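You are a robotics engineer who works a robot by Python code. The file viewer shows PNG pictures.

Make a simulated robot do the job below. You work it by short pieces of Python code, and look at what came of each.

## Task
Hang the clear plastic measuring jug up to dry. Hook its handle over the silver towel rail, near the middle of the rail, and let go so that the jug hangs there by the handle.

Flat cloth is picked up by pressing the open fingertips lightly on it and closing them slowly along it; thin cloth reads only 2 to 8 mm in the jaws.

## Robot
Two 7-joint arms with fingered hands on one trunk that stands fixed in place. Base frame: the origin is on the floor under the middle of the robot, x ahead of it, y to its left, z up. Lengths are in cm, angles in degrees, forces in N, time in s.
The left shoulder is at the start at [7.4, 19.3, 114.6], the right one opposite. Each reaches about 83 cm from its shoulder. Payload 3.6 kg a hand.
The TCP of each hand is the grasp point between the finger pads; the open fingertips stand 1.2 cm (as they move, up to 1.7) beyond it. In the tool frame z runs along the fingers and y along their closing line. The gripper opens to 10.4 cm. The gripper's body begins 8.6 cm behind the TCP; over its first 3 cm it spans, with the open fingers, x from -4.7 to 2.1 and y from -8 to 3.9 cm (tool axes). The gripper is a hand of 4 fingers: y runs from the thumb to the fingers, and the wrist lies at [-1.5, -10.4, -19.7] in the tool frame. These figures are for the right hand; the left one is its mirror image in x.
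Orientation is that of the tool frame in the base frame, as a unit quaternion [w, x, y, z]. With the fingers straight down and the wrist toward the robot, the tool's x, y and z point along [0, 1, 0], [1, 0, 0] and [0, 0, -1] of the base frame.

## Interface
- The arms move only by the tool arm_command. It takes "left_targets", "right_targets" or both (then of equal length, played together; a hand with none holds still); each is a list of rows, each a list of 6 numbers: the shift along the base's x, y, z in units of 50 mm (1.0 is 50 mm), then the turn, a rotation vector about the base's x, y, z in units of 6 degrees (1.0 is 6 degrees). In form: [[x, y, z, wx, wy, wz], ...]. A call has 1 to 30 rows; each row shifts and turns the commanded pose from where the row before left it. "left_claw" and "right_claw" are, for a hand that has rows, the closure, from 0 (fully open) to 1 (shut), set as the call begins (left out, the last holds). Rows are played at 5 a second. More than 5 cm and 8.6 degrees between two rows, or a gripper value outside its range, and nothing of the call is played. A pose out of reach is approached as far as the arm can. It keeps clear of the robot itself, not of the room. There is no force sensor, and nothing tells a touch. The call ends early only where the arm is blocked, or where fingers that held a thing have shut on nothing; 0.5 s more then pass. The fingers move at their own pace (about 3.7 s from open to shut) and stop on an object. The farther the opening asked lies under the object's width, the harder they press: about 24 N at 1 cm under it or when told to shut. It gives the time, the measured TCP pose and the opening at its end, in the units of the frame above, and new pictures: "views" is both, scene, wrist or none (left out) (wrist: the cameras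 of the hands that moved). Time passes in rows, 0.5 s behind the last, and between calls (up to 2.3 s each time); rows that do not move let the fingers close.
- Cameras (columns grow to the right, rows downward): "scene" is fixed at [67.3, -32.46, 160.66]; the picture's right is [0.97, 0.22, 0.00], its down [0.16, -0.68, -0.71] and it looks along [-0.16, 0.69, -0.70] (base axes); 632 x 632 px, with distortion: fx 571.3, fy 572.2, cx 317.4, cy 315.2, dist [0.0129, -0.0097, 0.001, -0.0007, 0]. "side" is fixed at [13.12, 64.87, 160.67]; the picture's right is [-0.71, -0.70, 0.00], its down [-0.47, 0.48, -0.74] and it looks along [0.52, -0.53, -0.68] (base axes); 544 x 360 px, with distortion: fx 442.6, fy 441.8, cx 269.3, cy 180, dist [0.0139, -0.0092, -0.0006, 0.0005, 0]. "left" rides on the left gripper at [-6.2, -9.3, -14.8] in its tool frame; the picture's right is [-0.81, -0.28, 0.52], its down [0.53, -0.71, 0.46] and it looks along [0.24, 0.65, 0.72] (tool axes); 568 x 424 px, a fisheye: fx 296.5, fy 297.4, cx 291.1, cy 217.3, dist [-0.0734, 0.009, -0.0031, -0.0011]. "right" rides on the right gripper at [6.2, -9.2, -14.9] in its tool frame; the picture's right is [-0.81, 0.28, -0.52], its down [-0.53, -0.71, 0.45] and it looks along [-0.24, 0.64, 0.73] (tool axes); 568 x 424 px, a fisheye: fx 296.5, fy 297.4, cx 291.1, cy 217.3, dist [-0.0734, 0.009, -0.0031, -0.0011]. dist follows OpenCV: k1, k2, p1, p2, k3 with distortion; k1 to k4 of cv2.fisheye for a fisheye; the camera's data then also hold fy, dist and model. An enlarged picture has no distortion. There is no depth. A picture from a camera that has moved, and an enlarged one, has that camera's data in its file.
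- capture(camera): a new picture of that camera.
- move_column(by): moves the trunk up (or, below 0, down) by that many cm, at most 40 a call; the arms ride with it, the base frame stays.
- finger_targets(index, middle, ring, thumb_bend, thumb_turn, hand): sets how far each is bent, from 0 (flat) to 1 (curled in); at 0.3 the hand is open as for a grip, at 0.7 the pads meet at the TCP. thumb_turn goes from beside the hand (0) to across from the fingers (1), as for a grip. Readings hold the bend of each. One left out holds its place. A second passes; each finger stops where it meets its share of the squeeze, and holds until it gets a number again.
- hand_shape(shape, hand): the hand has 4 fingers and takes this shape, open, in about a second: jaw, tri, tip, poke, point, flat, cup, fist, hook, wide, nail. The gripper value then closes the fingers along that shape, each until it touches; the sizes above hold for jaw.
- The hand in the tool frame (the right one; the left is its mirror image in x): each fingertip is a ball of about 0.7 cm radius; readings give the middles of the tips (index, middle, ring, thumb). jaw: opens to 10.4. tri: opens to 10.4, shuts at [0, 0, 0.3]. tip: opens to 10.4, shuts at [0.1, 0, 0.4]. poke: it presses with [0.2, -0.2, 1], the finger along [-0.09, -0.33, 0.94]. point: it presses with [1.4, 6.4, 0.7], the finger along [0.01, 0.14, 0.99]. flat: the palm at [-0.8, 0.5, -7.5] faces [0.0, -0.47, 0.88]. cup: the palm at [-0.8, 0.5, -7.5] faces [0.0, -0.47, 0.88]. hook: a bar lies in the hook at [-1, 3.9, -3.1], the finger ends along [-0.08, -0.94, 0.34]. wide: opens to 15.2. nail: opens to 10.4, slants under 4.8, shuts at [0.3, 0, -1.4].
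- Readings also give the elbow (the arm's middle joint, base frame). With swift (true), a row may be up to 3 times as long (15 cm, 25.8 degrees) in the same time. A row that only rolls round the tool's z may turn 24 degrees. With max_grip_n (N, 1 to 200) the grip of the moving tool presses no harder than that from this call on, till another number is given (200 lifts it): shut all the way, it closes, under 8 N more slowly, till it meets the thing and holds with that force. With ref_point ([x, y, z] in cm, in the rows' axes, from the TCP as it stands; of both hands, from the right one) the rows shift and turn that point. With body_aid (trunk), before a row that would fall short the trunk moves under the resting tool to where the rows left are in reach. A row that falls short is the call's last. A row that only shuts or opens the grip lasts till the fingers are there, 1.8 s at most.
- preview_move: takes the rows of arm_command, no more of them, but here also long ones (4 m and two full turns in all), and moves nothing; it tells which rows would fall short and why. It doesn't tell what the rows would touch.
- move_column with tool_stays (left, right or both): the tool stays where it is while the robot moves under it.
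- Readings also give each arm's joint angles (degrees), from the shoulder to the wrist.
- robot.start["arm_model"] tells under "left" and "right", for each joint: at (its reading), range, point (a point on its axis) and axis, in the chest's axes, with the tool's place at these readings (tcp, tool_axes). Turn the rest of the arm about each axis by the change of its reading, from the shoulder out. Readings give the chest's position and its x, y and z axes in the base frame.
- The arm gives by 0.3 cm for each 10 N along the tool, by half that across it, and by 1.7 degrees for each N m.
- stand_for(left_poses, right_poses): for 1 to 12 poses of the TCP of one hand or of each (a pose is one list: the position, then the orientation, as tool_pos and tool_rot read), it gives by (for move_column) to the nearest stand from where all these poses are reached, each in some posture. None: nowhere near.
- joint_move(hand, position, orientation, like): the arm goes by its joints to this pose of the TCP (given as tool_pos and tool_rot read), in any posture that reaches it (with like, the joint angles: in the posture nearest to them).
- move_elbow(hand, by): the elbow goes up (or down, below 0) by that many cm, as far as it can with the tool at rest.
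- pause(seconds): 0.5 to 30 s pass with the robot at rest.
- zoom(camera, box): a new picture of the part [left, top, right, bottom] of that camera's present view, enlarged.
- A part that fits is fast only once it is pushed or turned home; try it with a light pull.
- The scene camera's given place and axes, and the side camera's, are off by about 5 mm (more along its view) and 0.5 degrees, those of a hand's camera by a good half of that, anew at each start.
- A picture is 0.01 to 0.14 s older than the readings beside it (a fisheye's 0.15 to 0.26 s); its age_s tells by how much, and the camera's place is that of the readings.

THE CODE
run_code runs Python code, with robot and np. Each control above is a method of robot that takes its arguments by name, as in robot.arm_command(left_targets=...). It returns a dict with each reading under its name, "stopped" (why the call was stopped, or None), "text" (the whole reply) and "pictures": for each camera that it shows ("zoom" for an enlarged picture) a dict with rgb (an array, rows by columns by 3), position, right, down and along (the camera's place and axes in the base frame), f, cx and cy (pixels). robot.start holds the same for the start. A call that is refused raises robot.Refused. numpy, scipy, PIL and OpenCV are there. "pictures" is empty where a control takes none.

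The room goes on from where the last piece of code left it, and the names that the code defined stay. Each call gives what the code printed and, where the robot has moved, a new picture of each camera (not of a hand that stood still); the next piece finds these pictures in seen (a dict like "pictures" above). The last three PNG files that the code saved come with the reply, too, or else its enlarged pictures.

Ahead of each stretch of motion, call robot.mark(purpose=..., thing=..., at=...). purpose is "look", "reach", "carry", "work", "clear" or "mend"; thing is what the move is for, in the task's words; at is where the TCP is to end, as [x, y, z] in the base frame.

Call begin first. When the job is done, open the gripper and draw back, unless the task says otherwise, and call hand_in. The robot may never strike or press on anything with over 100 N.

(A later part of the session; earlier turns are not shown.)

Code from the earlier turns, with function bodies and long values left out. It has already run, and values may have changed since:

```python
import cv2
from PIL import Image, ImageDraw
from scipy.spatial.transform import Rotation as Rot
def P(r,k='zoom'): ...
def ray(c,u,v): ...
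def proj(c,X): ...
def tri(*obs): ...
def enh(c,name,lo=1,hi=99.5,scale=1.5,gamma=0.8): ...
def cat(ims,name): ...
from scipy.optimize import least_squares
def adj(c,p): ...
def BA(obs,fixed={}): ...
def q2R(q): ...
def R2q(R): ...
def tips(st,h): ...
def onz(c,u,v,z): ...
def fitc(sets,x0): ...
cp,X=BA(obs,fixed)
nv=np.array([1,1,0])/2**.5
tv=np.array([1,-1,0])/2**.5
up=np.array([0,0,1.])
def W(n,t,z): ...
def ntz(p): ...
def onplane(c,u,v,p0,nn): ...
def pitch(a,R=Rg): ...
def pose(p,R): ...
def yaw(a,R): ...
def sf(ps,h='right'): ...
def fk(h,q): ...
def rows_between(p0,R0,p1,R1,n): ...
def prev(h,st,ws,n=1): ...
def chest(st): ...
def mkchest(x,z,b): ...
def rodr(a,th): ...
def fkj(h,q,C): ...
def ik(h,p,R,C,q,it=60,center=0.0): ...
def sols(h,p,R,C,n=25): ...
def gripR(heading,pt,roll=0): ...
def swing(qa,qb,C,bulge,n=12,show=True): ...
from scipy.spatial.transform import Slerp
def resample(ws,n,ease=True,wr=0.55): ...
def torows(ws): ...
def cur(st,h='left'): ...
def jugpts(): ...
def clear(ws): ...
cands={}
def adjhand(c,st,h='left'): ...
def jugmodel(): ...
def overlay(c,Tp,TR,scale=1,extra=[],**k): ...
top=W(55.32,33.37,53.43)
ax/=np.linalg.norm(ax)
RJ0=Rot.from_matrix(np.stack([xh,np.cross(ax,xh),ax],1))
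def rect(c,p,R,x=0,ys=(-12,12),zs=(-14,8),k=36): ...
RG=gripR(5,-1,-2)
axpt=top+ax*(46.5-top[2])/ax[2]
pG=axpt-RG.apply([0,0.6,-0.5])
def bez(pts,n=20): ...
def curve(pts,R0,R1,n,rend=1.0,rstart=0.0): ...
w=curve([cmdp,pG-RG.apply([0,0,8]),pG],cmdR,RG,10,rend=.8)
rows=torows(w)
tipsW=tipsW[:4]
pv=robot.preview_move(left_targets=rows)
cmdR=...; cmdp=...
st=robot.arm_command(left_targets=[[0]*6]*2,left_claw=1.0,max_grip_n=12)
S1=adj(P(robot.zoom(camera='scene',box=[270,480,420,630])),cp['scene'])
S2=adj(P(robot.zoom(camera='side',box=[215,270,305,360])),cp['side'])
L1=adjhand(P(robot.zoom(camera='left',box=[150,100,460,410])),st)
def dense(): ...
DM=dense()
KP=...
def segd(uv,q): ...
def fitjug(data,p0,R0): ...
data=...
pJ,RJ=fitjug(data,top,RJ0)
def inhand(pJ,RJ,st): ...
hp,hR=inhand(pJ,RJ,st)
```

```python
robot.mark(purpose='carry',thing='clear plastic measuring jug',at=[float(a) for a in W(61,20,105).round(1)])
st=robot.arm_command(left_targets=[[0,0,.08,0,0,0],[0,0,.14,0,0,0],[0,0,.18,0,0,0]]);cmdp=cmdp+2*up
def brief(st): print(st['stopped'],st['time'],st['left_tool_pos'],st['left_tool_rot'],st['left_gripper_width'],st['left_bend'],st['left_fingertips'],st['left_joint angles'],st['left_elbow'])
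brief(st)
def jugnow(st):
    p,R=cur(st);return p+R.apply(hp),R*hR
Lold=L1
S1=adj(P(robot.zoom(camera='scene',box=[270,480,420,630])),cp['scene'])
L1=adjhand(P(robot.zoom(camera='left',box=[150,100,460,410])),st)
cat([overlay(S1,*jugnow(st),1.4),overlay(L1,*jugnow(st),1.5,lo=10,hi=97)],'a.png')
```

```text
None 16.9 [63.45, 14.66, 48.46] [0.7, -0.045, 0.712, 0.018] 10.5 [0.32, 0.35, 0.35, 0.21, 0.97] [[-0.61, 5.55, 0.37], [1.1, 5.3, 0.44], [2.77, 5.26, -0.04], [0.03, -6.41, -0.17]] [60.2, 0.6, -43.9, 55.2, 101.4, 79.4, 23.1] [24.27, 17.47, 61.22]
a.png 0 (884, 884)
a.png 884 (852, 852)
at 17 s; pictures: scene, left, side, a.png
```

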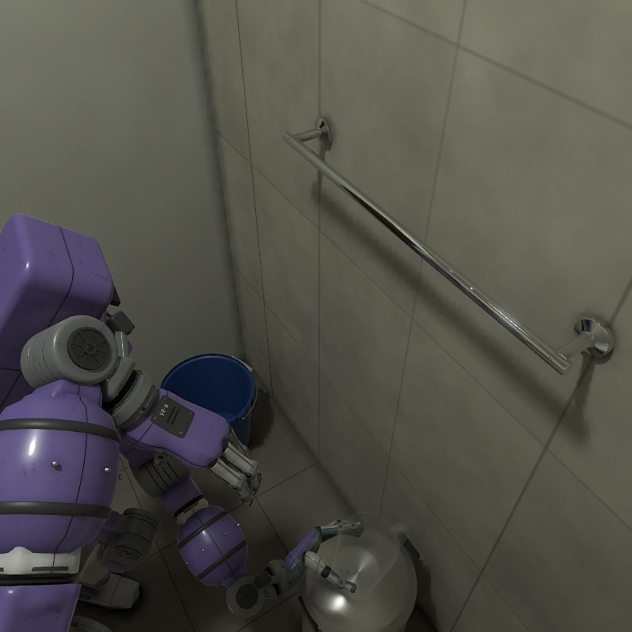

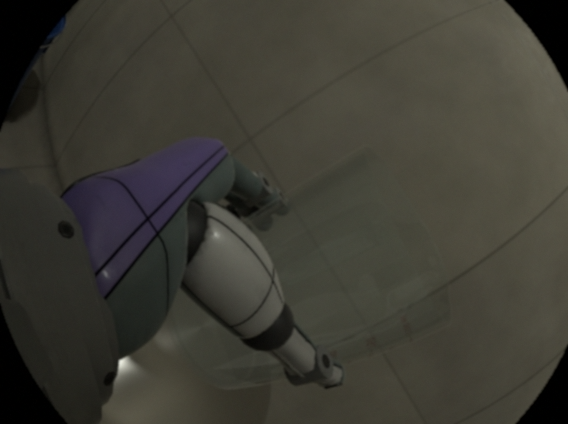

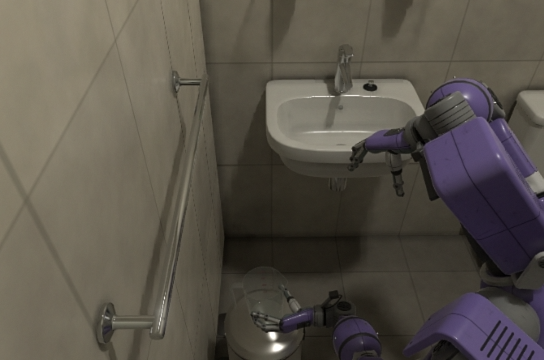

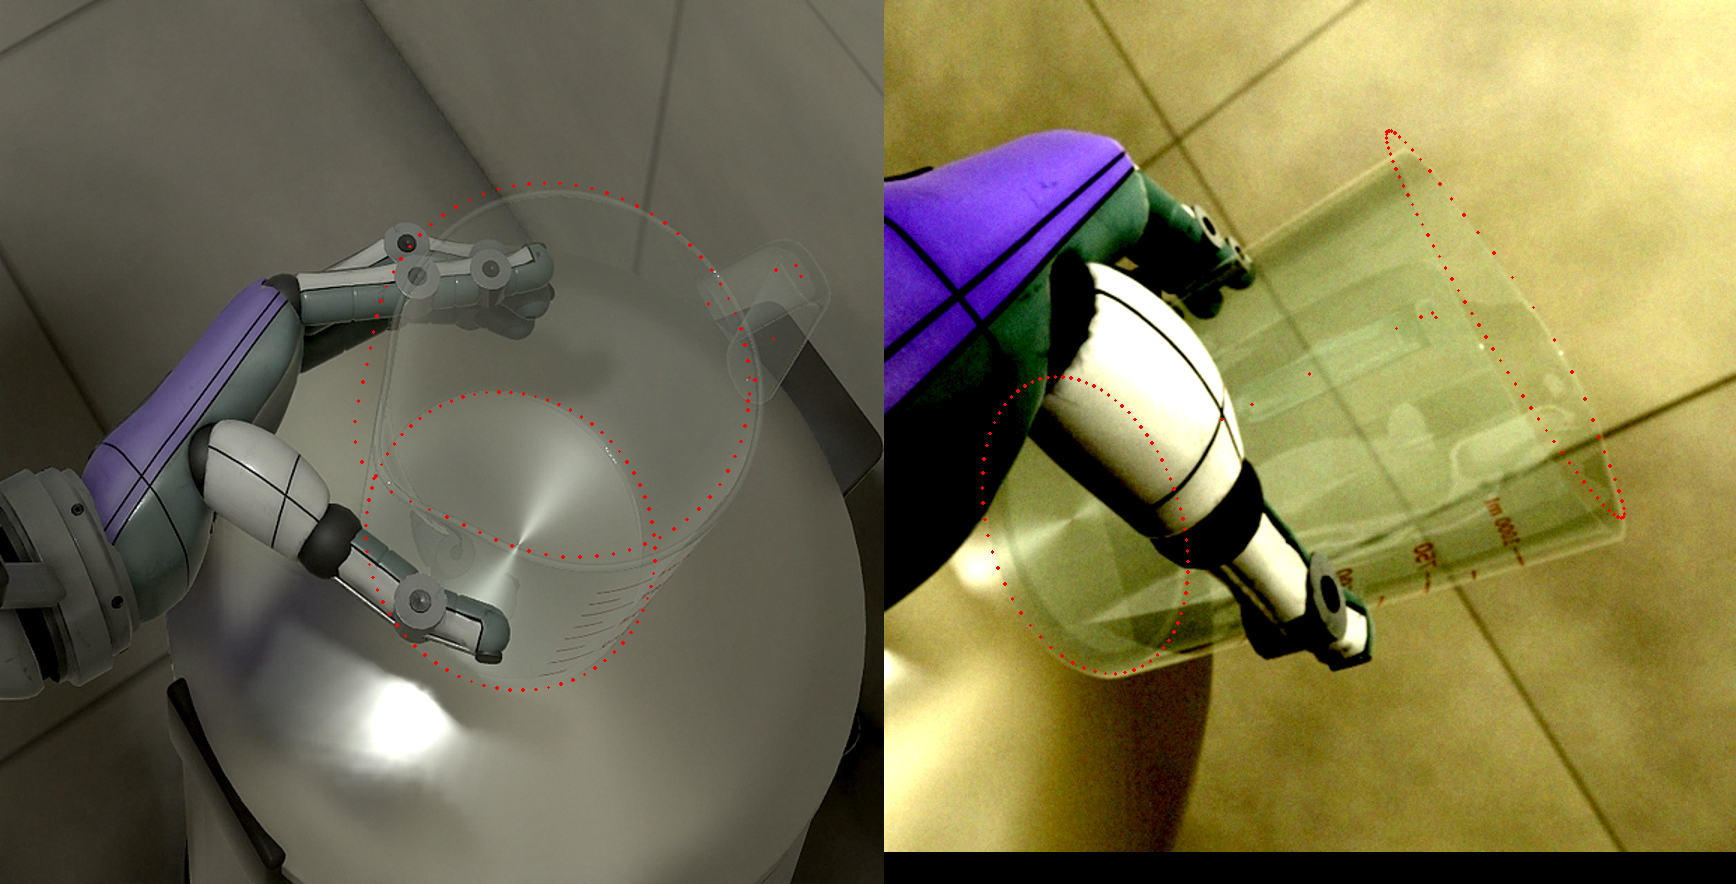

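```python
st=robot.pause(seconds=1.0);brief(st)
Sold,Lold=S1,L1
S1=adj(P(robot.zoom(camera='scene',box=[270,480,420,630])),cp['scene'])
L1=adjhand(P(robot.zoom(camera='left',box=[150,100,460,410])),st)
S2=adj(P(robot.zoom(camera='side',box=[215,260,305,350])),cp['side'])
def diff(a,b,s):
    A=cv2.GaussianBlur(a['rgb'].astype(float).mean(2),(0,0),1);B=cv2.GaussianBlur(b['rgb'].astype(float).mean(2),(0,0),1)
    im=Image.fromarray(np.clip(128+12*(B*A.mean()/B.mean()-A),0,255).astype(np.uint8)).convert('RGB');return im.resize((int(im.width*s),int(im.height*s)))
cat([diff(Sold,S1,1),diff(Lold,L1,1)],'c.png')
cat([enh(S1,None,scale=1.4,hi=97),enh(L1,None,scale=1.5,lo=10,hi=97)],'a.png')
enh(S2,'b.png',scale=2,hi=98)
```

```text
None 17.9 [63.45, 14.66, 48.45] [0.701, -0.045, 0.712, 0.018] 10.65 [0.33, 0.35, 0.36, 0.1, 0.97] [[-0.63, 5.28, 0.35], [1.09, 5.21, 0.37], [2.68, 5.22, 0.1], [0.09, -6.73, -0.21]] [60.3, 0.6, -44.0, 55.0, 101.3, 79.5, 23.3] [24.02, 17.14, 60.97]
c.png 0 (632, 632)
c.png 632 (568, 568)
a.png 0 (884, 884)
a.png 884 (852, 852)
at 18 s; pictures: scene, side, c.png, a.png, b.png
```

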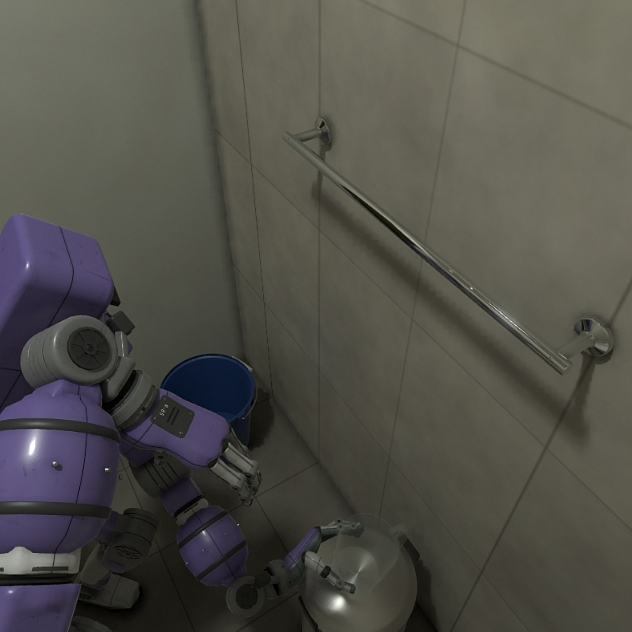

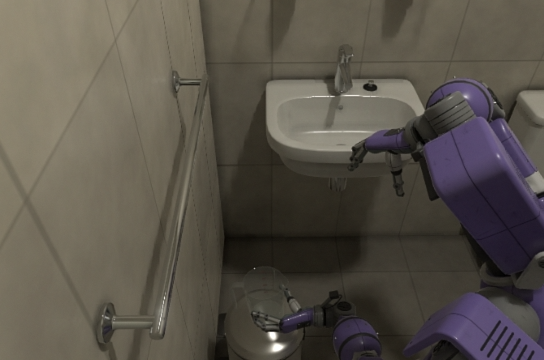

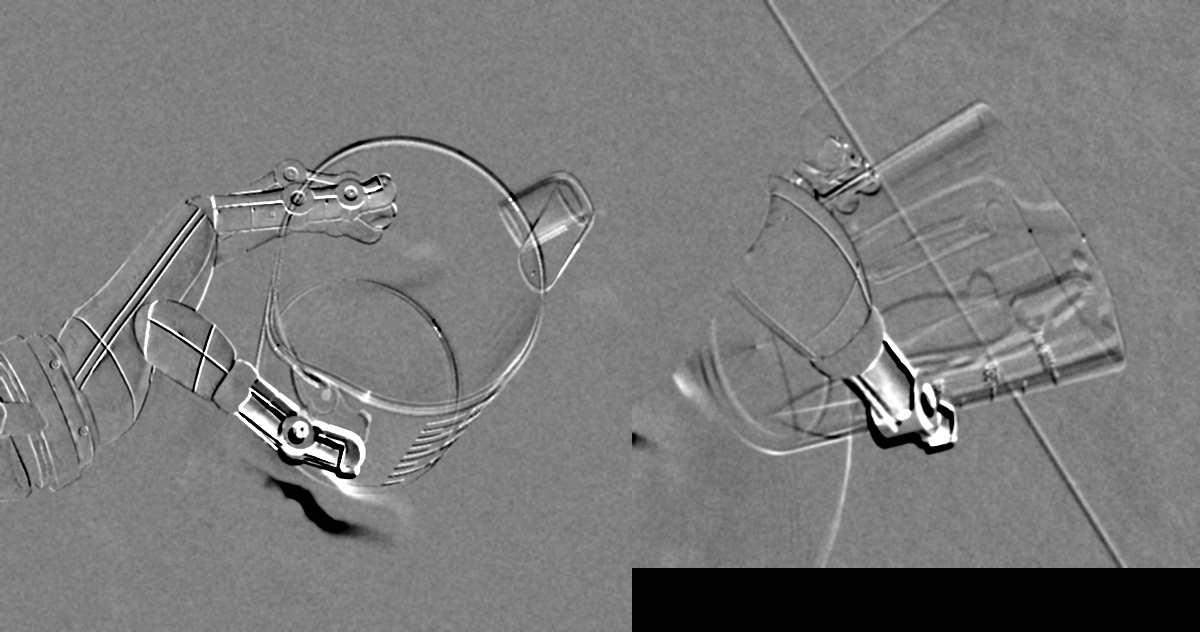

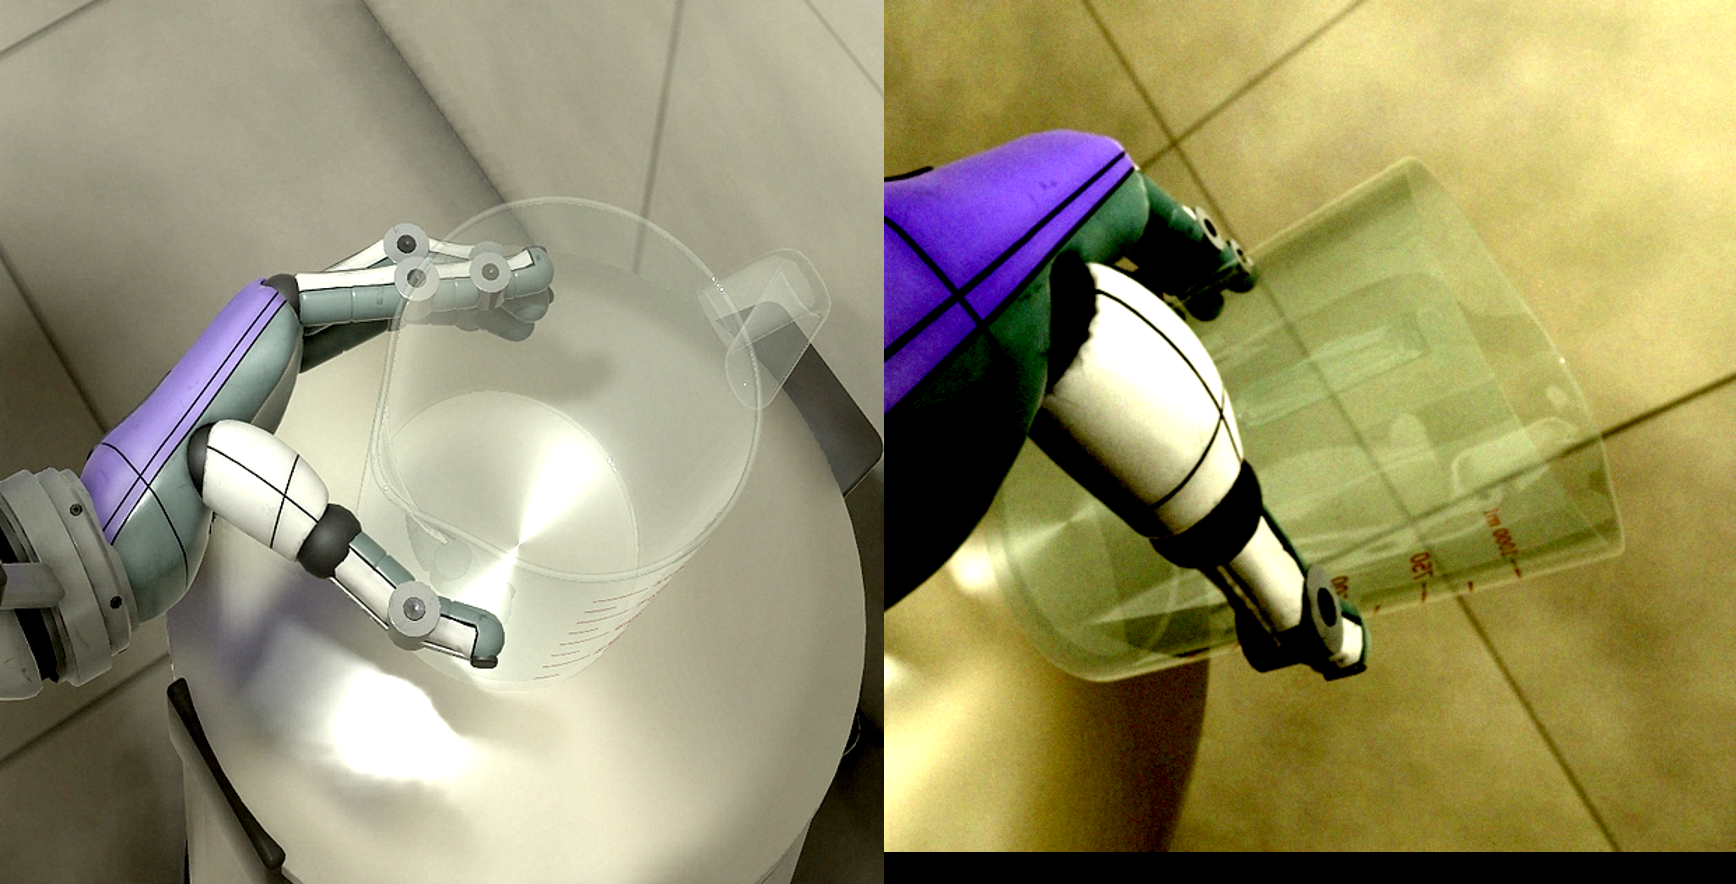

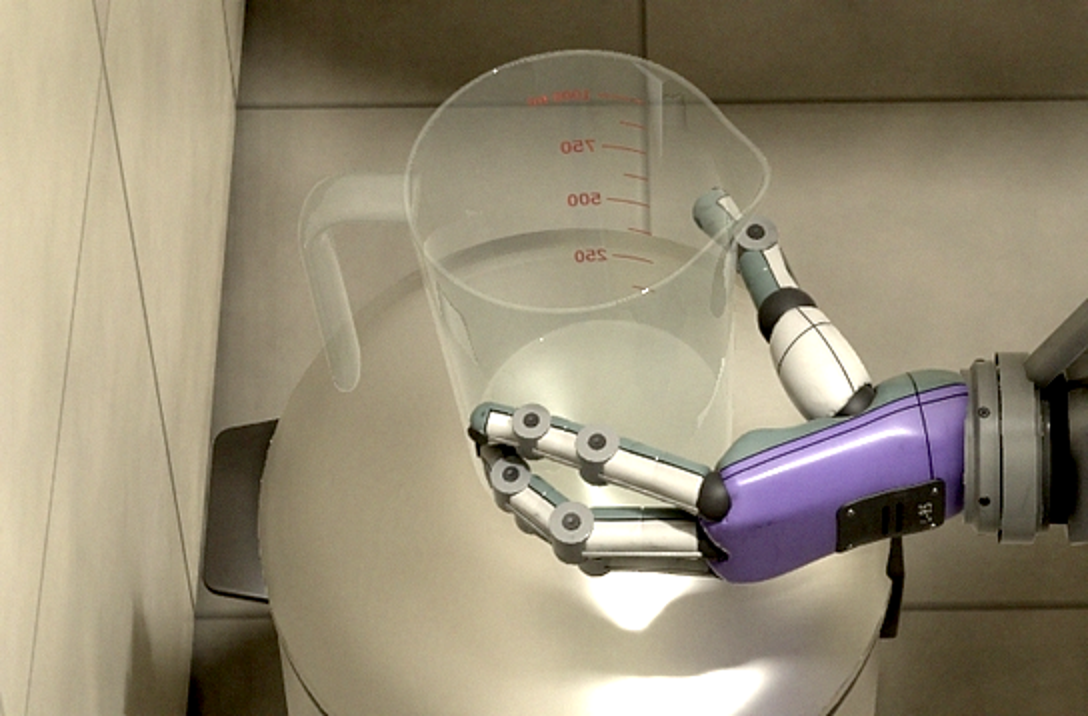

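```python
for i in range(2):
    st=robot.pause(seconds=0.6);brief(st)
Sold,Lold=S1,L1
S1=adj(P(robot.zoom(camera='scene',box=[270,480,420,630])),cp['scene'])
L1=adjhand(P(robot.zoom(camera='left',box=[150,100,460,410])),st)
S2=adj(P(robot.zoom(camera='side',box=[215,260,305,350])),cp['side'])
cat([diff(Sold,S1,1),diff(Lold,L1,1)],'c.png')
cat([enh(S1,None,scale=1.4,hi=97),enh(L1,None,scale=1.5,lo=10,hi=97)],'a.png')
enh(S2,'b.png',scale=2,hi=98)
```

```text
None 18.5 [63.45, 14.66, 48.44] [0.701, -0.045, 0.712, 0.018] 10.46 [0.33, 0.35, 0.35, 0.2, 0.97] [[-0.51, 5.45, 0.42], [1.07, 5.35, 0.43], [2.83, 5.33, 0.13], [-0.05, -6.52, -0.02]] [60.3, 0.6, -43.9, 55.0, 101.3, 79.5, 23.3] [24.02, 17.14, 60.97]
None 19.1 [63.45, 14.66, 48.44] [0.701, -0.045, 0.712, 0.018] 10.46 [0.33, 0.35, 0.35, 0.2, 0.97] [[-0.51, 5.45, 0.42], [1.07, 5.35, 0.43], [2.83, 5.33, 0.13], [-0.05, -6.52, -0.02]] [60.3, 0.6, -43.9, 55.0, 101.3, 79.5, 23.3] [24.02, 17.14, 60.97]
c.png 0 (632, 632)
c.png 632 (568, 568)
a.png 0 (884, 884)
a.png 884 (852, 852)
at 19 s; pictures: scene, side, c.png, a.png, b.png
```

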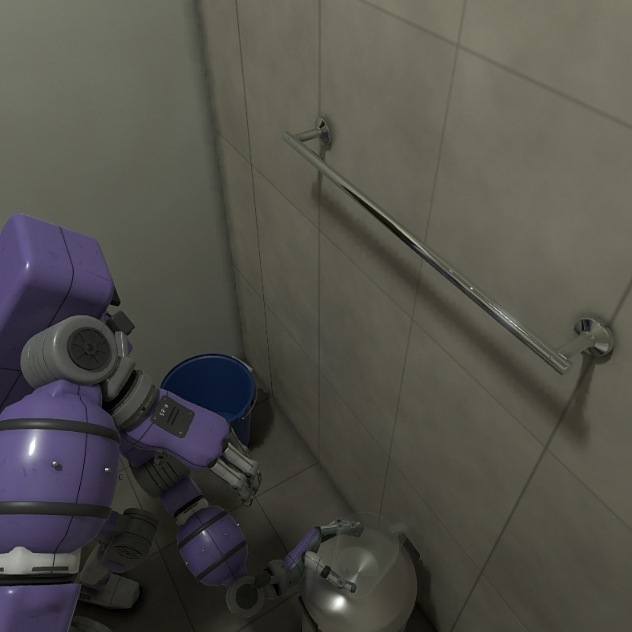

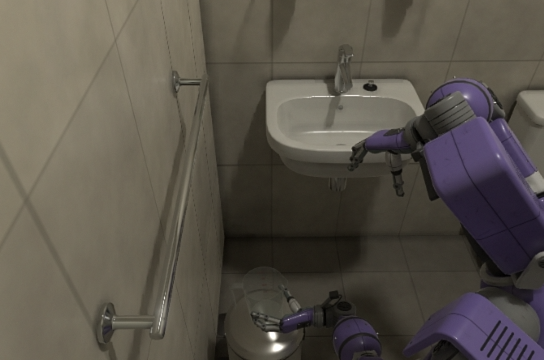

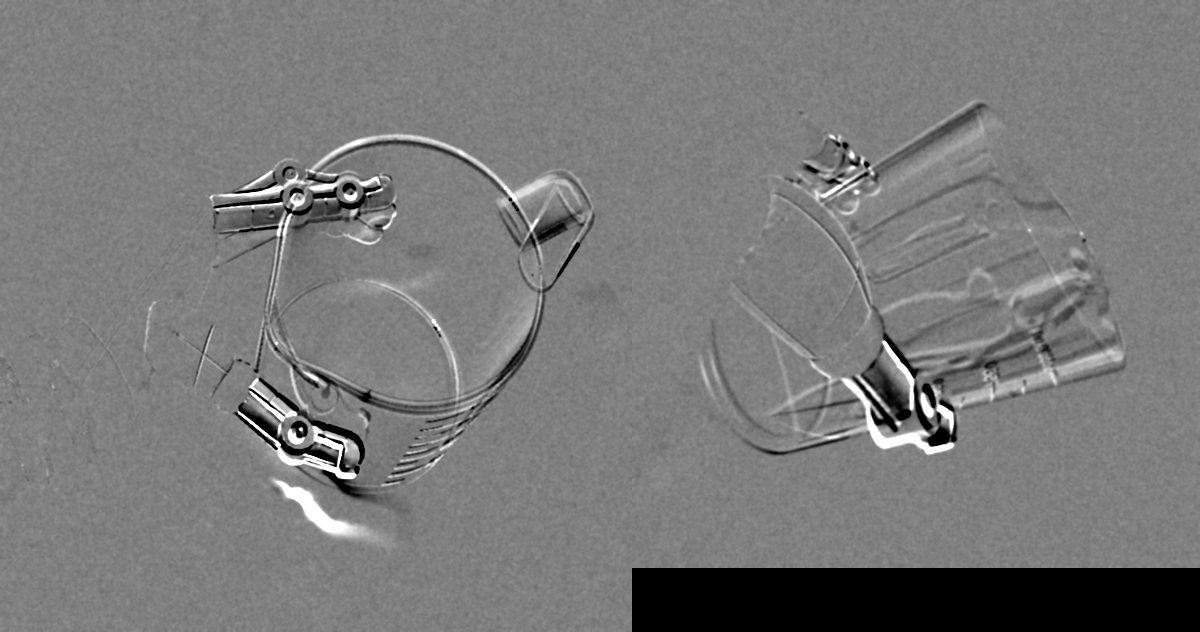

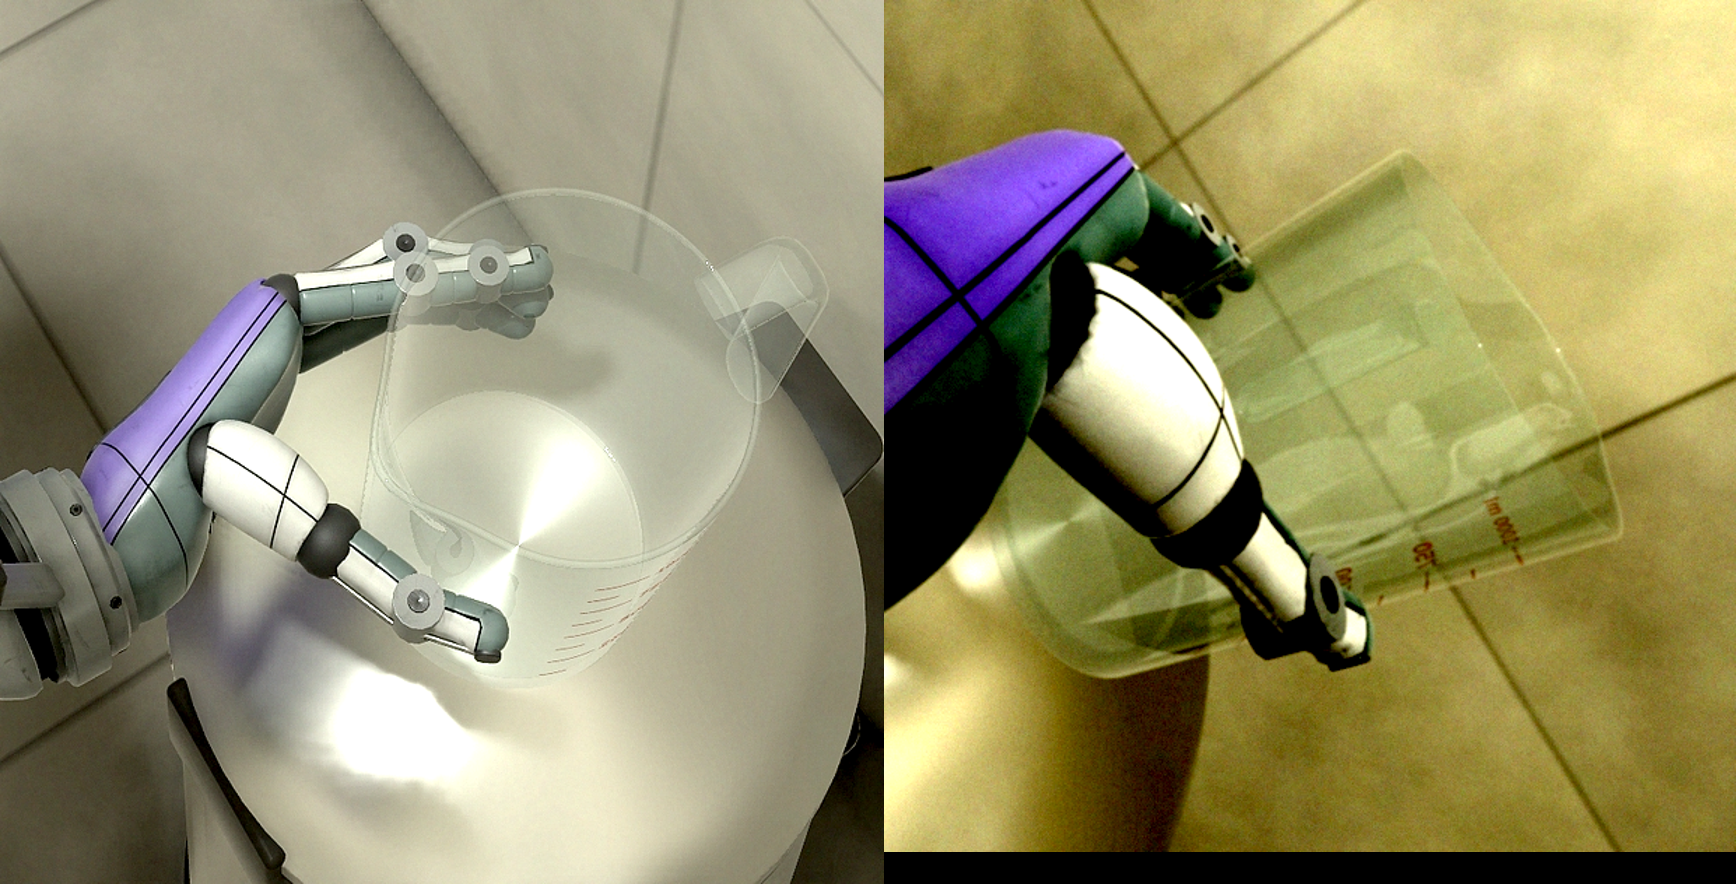

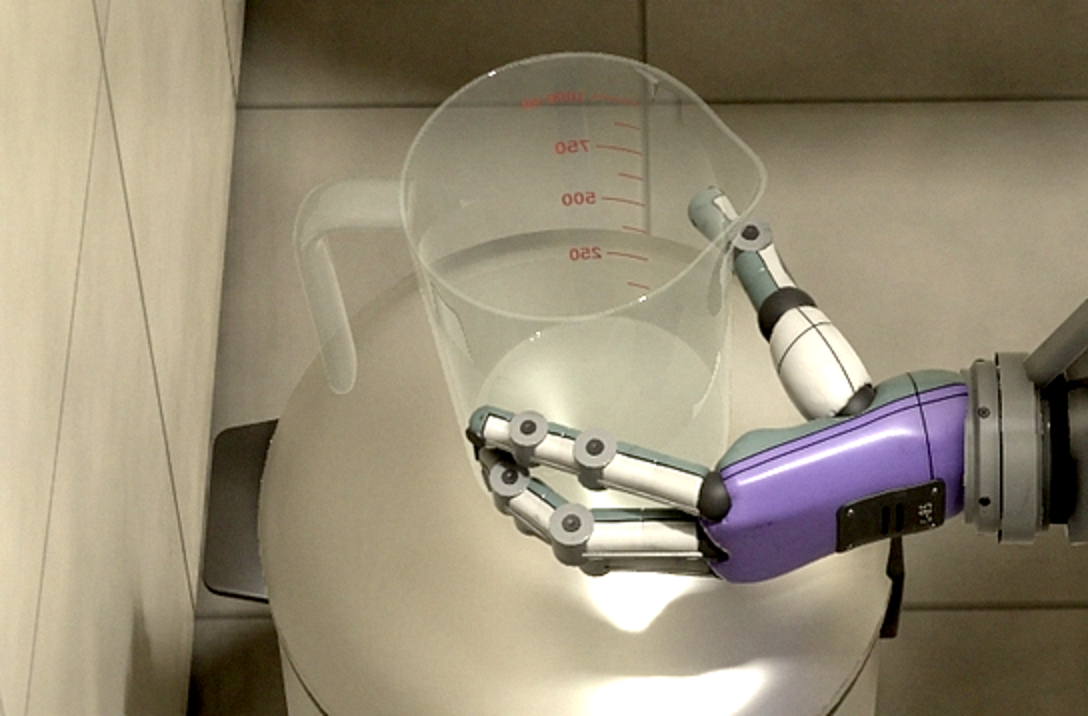

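```python
data=[(S1,1.4,'rim',[(560,189),(480,205),(420,258),(710,266),(745,325),(758,390),(722,496),(660,548),(580,566)]),
(S1,1.4,'base',[(500,392),(430,408),(608,451),(641,530),(525,688)]),(S1,1.4,'tip',(757,396)),(S1,1.4,'root',(717,306)),
(S2,2,'rim',[(585,54),(492,73),(435,118),(403,195),(440,274),(500,310),(565,319),(643,299),(670,76)]),(S2,2,'base',[(600,317),(538,335),(690,357)]),(S2,2,'tip',(342,386)),(S2,2,'spout',(765,177)),
(L1,1.5,'rim',[(1405-884,151),(1620-884,535),(1558-884,349)])]
pJ,RJ=fitjug(data,*jugnow(st));hp,hR=inhand(pJ,RJ,st)
Lref=L1
st=robot.move_column(by=28);brief(st);print(st['chest position'],st['right_tool_pos'])
L1=adjhand(P(robot.zoom(camera='left',box=[150,100,460,410])),st)
overlay(L1,*jugnow(st),1.5,lo=10,hi=97).save('a.png')
```

```text
rms 0.132 max 0.36
rim ntz [55.92 36.14 55.52] axis ntz [ 6.71  7.9  99.46] handle dir [99.31  9.07 -7.42]
in tool: rim [-7.07 -1.08  1.46] axis [-0.995 -0.055  0.085] axis at x=0 [ 0.   -0.69  0.85] handle [0.039 0.569 0.821]
None 23.1 [63.3, 14.61, 76.32] [0.7, -0.045, 0.712, 0.017] 10.46 [0.33, 0.34, 0.35, 0.2, 0.97] [[-0.63, 5.37, 0.47], [1.07, 5.35, 0.43], [2.83, 5.33, 0.13], [-0.05, -6.52, -0.02]] [55.3, -15.2, -6.7, 25.6, 63.7, 65.6, 36.8] [23.5, 10.5, 93.57]
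[4.9, -0.03, 119.45] [45.35, -0.43, 126.21]
at 23 s; pictures: scene, right, left, side, a.png
```

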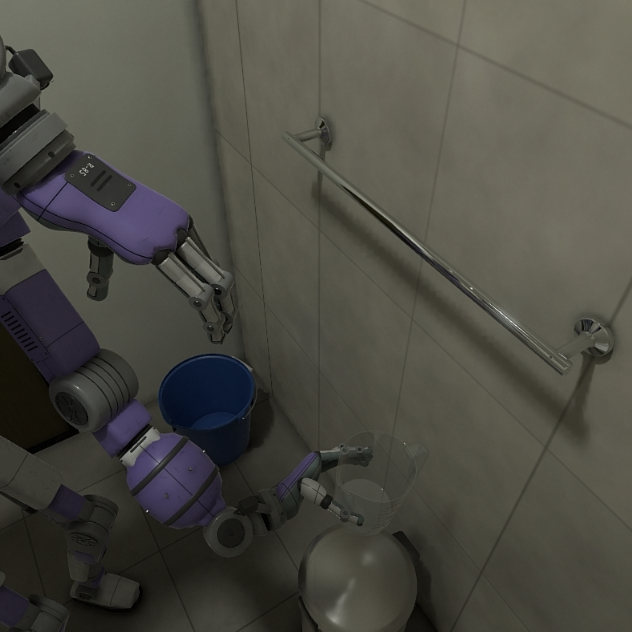

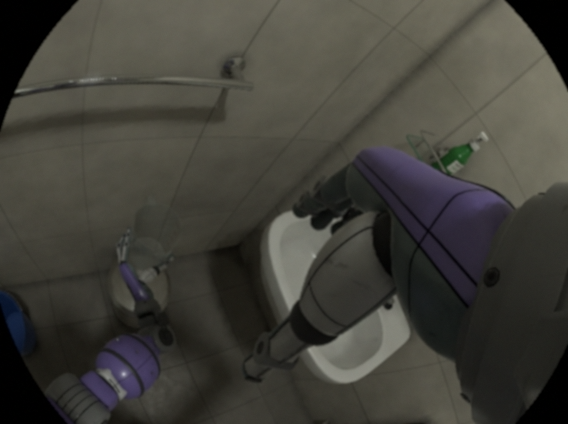

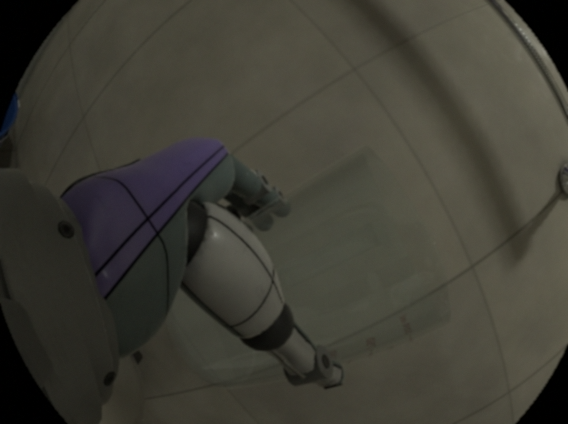

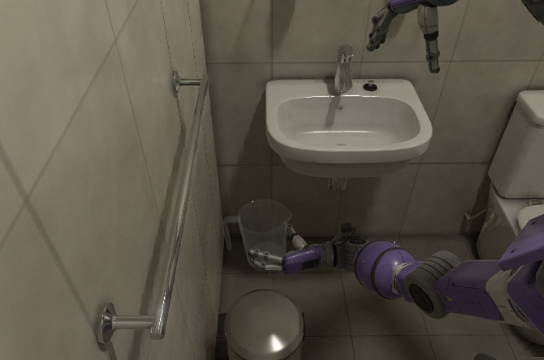

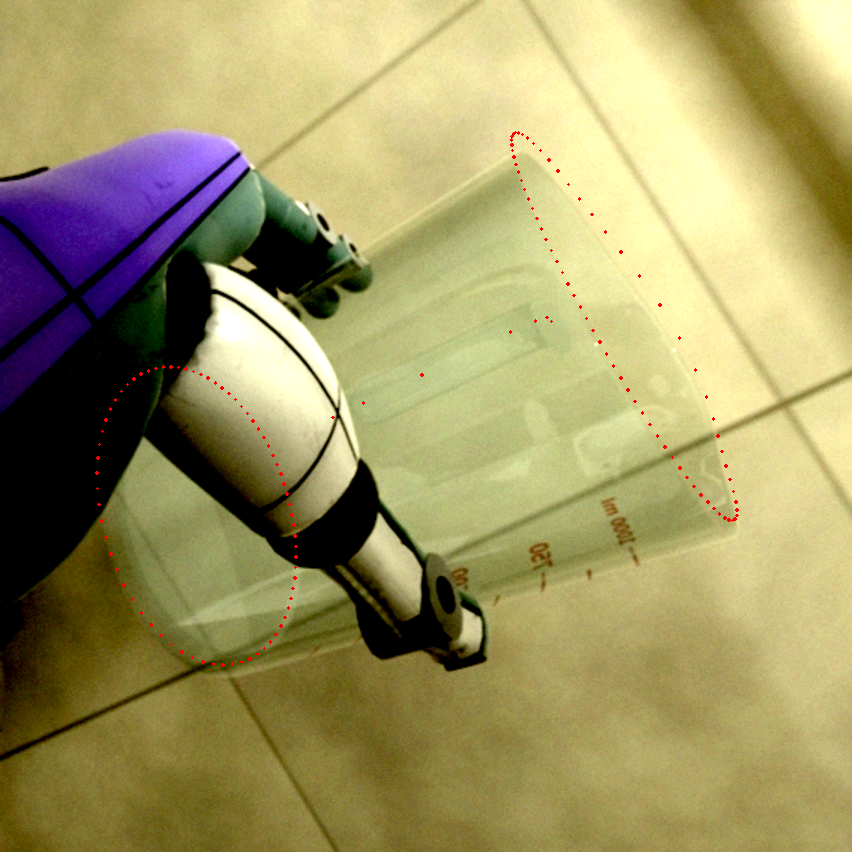

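```python
cmdp=cmdp+28*up
print(cmdp,st['left_tool_pos'])
RAIL=W(68.08,20.06,112.5);WALL=74.75
RJup=Rot.from_matrix(np.stack([nv,-tv,up],1))
def jugat(rx,rz,th):
    R=pitch(th,RJup);return RAIL-R.apply([rx,0,rz]),R
def toolfor(pj,Rj):
    R=Rj*hR.inv();return pj-R.apply(hp),R
hc=jugmodel()[2];hcd=np.concatenate([np.linspace(a,b,8) for a,b in zip(hc[:-1],hc[1:])])
HP=np.concatenate([hcd+[0,y,0] for y in(-.9,0,.9)])
BP=np.concatenate([DM['rim'][::15]*(1-s)+DM['base'][::15]*s for s in np.linspace(0,1,15)])
def draill(Q): return np.hypot(Q@nv-RAIL@nv,Q[:,2]-RAIL[2]).min()-0.87
def report(ws):
    for p,R in ws:
        pj,Rj=p+R.apply(hp),R*hR;H=pj+Rj.apply(HP);B=pj+Rj.apply(BP);F=p+R.apply(np.array(st['left_fingertips']))
        print(ntz(p),'handle-rail %.2f body-rail %.2f finger-rail %.1f wall %.2f'%(draill(H)-.5,draill(B),draill(F)-1,WALL-(H@nv).max()-.5))
pT,RT=toolfor(*jugat(7.4,-16,8))
print(ntz(pT),RT.as_matrix().round(2))
p0=np.array(st['left_tool_pos'])
nT,tT,zT=ntz(pT)
pm=W(nT-6.5,tT,zT-6)
ps=bez([p0,W(nT-7,tT+4,92),W(nT-7,tT,104),pm],30)+bez([pm,W(nT-6.3,tT,zT-1),W(nT-3,tT,zT+1),pT],14)[1:]
sl=Slerp([0,1],Rot.concatenate([cmdR,RT]))
ws=[(p,sl(min(1,i/30))) for i,p in enumerate(ps)]
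def resw(ws,wts):
    ps=np.array([w[0] for w in ws]);Rs=Rot.concatenate([w[1] for w in ws])
    s=np.concatenate([[0],np.cumsum(np.linalg.norm(np.diff(ps,axis=0),axis=1))]);s/=s[-1]
    u=np.concatenate([[0],np.cumsum(wts)]);u=np.clip(u/u[-1],0,1);sl=Slerp(s,Rs)
    return [(np.array([np.interp(a,s,ps[:,k]) for k in range(3)]),sl(a)) for a in u]
wUp=resw(ws,[1,2,3]+[3.5]*9+[3,2.6,2.2,2,1.8,1.6,1.3,.7])
rowsUp=torows(wUp);report(wUp)
pE,RE=toolfor(*jugat(8.1,-2.9,28))
print(robot.preview_move(left_targets=rowsUp+rows_between(pT,RT,pE,RE,3)+rows_between(pE,RE,pE-RE.apply([0,0,14]),RE,2))['text'])
```

```text
[63.4798327  14.68282412 76.51221031] [63.3, 14.61, 76.32]
[ 59.22  19.01 120.12] [[ 0.19 -0.18  0.97]
 [ 0.06  0.98  0.17]
 [-0.98  0.02  0.2 ]]
rows 20 max cm 3.46 max deg 1.45
[55.09 34.43 76.32] handle-rail 29.78 body-rail 29.19 finger-rail 35.0 wall 9.01
[54.95 33.86 77.11] handle-rail 28.98 body-rail 28.43 finger-rail 34.3 wall 9.16
[54.67 32.73 78.71] handle-rail 27.38 body-rail 26.93 finger-rail 32.8 wall 9.46
[54.28 31.08 81.14] handle-rail 24.96 body-rail 24.66 finger-rail 30.6 wall 9.88
[53.86 29.22 84.03] handle-rail 22.12 body-rail 22.00 finger-rail 28.0 wall 10.35
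[53.49 27.46 86.98] handle-rail 19.26 body-rail 19.36 finger-rail 25.4 wall 10.77
[53.17 25.8  89.99] handle-rail 16.40 body-rail 16.77 finger-rail 22.8 wall 11.14
[52.9  24.26 93.08] handle-rail 13.58 body-rail 14.30 finger-rail 20.2 wall 11.47
[52.7  22.87 96.23] handle-rail 10.79 body-rail 12.07 finger-rail 17.7 wall 11.65
[52.55 21.64 99.47] handle-rail 8.15 body-rail 10.27 finger-rail 15.3 wall 11.69
[ 52.48  20.62 102.77] handle-rail 6.08 body-rail 9.22 finger-rail 13.2 wall 11.67
[ 52.48  19.82 106.13] handle-rail 4.83 body-rail 9.12 finger-rail 11.5 wall 11.57
[ 52.54  19.28 109.54] handle-rail 4.54 body-rail 9.02 finger-rail 10.4 wall 11.40
[ 52.65  19.05 112.49] handle-rail 4.17 body-rail 8.77 finger-rail 10.0 wall 11.21
[ 52.8   19.01 115.06] handle-rail 3.67 body-rail 8.41 finger-rail 9.8 wall 11.01
[ 53.34  19.01 117.15] handle-rail 2.95 body-rail 7.72 finger-rail 9.4 wall 10.47
[ 54.37  19.01 118.83] handle-rail 2.55 body-rail 6.60 finger-rail 8.9 wall 9.44
[ 55.77  19.01 119.9 ] handle-rail 2.37 body-rail 5.30 finger-rail 8.0 wall 8.04
[ 57.27  19.01 120.35] handle-rail 2.33 body-rail 3.96 finger-rail 7.0 wall 6.53
[ 58.55  19.01 120.29] handle-rail 2.37 body-rail 2.75 finger-rail 6.0 wall 5.26
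[ 59.22  19.01 120.12] handle-rail 2.43 body-rail 2.07 finger-rail 5.4 wall 4.59
every row is in reach
left fingertips at the last pose, as now bent (base frame): [[44.5, 34.7, 100.3], [45.3, 35.1, 98.8], [45.7, 35.6, 97.2], [46.8, 23.5, 97.0]]
at 23 s; pictures: scene, side
```

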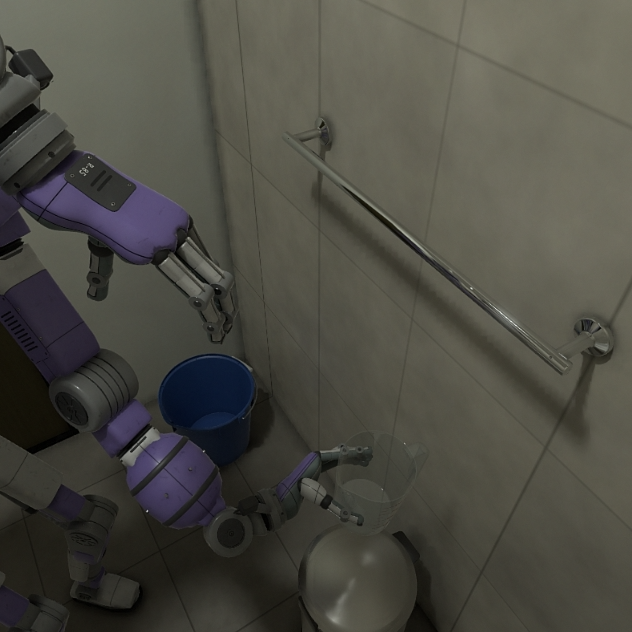

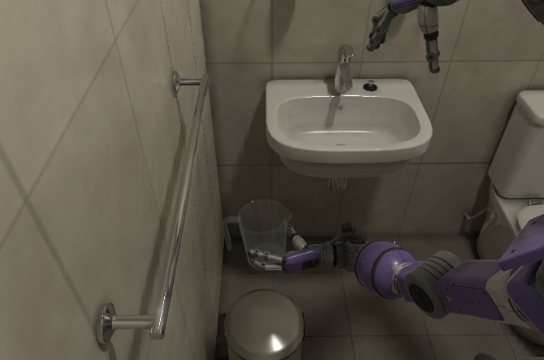

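```python
robot.mark(purpose='carry',thing='clear plastic measuring jug',at=[float(a) for a in pT.round(1)])
st=robot.arm_command(left_targets=rowsUp);brief(st);print(ntz(st['left_tool_pos']),np.degrees((cur(st)[1]*RT.inv()).as_rotvec()))
def looks(sb=[280,100,480,300],db=[150,70,330,190]):
    global S1,S2,L1
    S1=adj(P(robot.zoom(camera='scene',box=sb)),cp['scene'])
    S2=adj(P(robot.zoom(camera='side',box=db)),cp['side'])
    L1=adjhand(P(robot.zoom(camera='left',box=[150,100,460,410])),st)
looks()
RL=np.array([RAIL+s*tv for s in np.arange(-20,20,1.)])
cat([overlay(S1,*jugnow(st),1.4,extra=[RL]),overlay(L1,*jugnow(st),1.5,lo=10,hi=97,extra=[RL])],'a.png')
overlay(S2,*jugnow(st),2.5,extra=[RL]).save('b.png')
```

```text
None 27.5 [55.49, 28.41, 120.16] [0.772, -0.046, 0.63, 0.075] 10.46 [0.33, 0.34, 0.35, 0.2, 0.97] [[-0.63, 5.37, 0.47], [1.07, 5.35, 0.43], [2.83, 5.33, 0.13], [-0.05, -6.52, -0.02]] [53.2, 13.7, -17.6, 126.1, 121.0, 80.1, -47.1] [22.93, 25.98, 92.62]
[ 59.33  19.15 120.16] [-0.04133678 -0.24569789 -0.12994426]
a.png 0 (884, 884)
a.png 884 (852, 852)
at 28 s; pictures: scene, left, side, a.png, b.png
```

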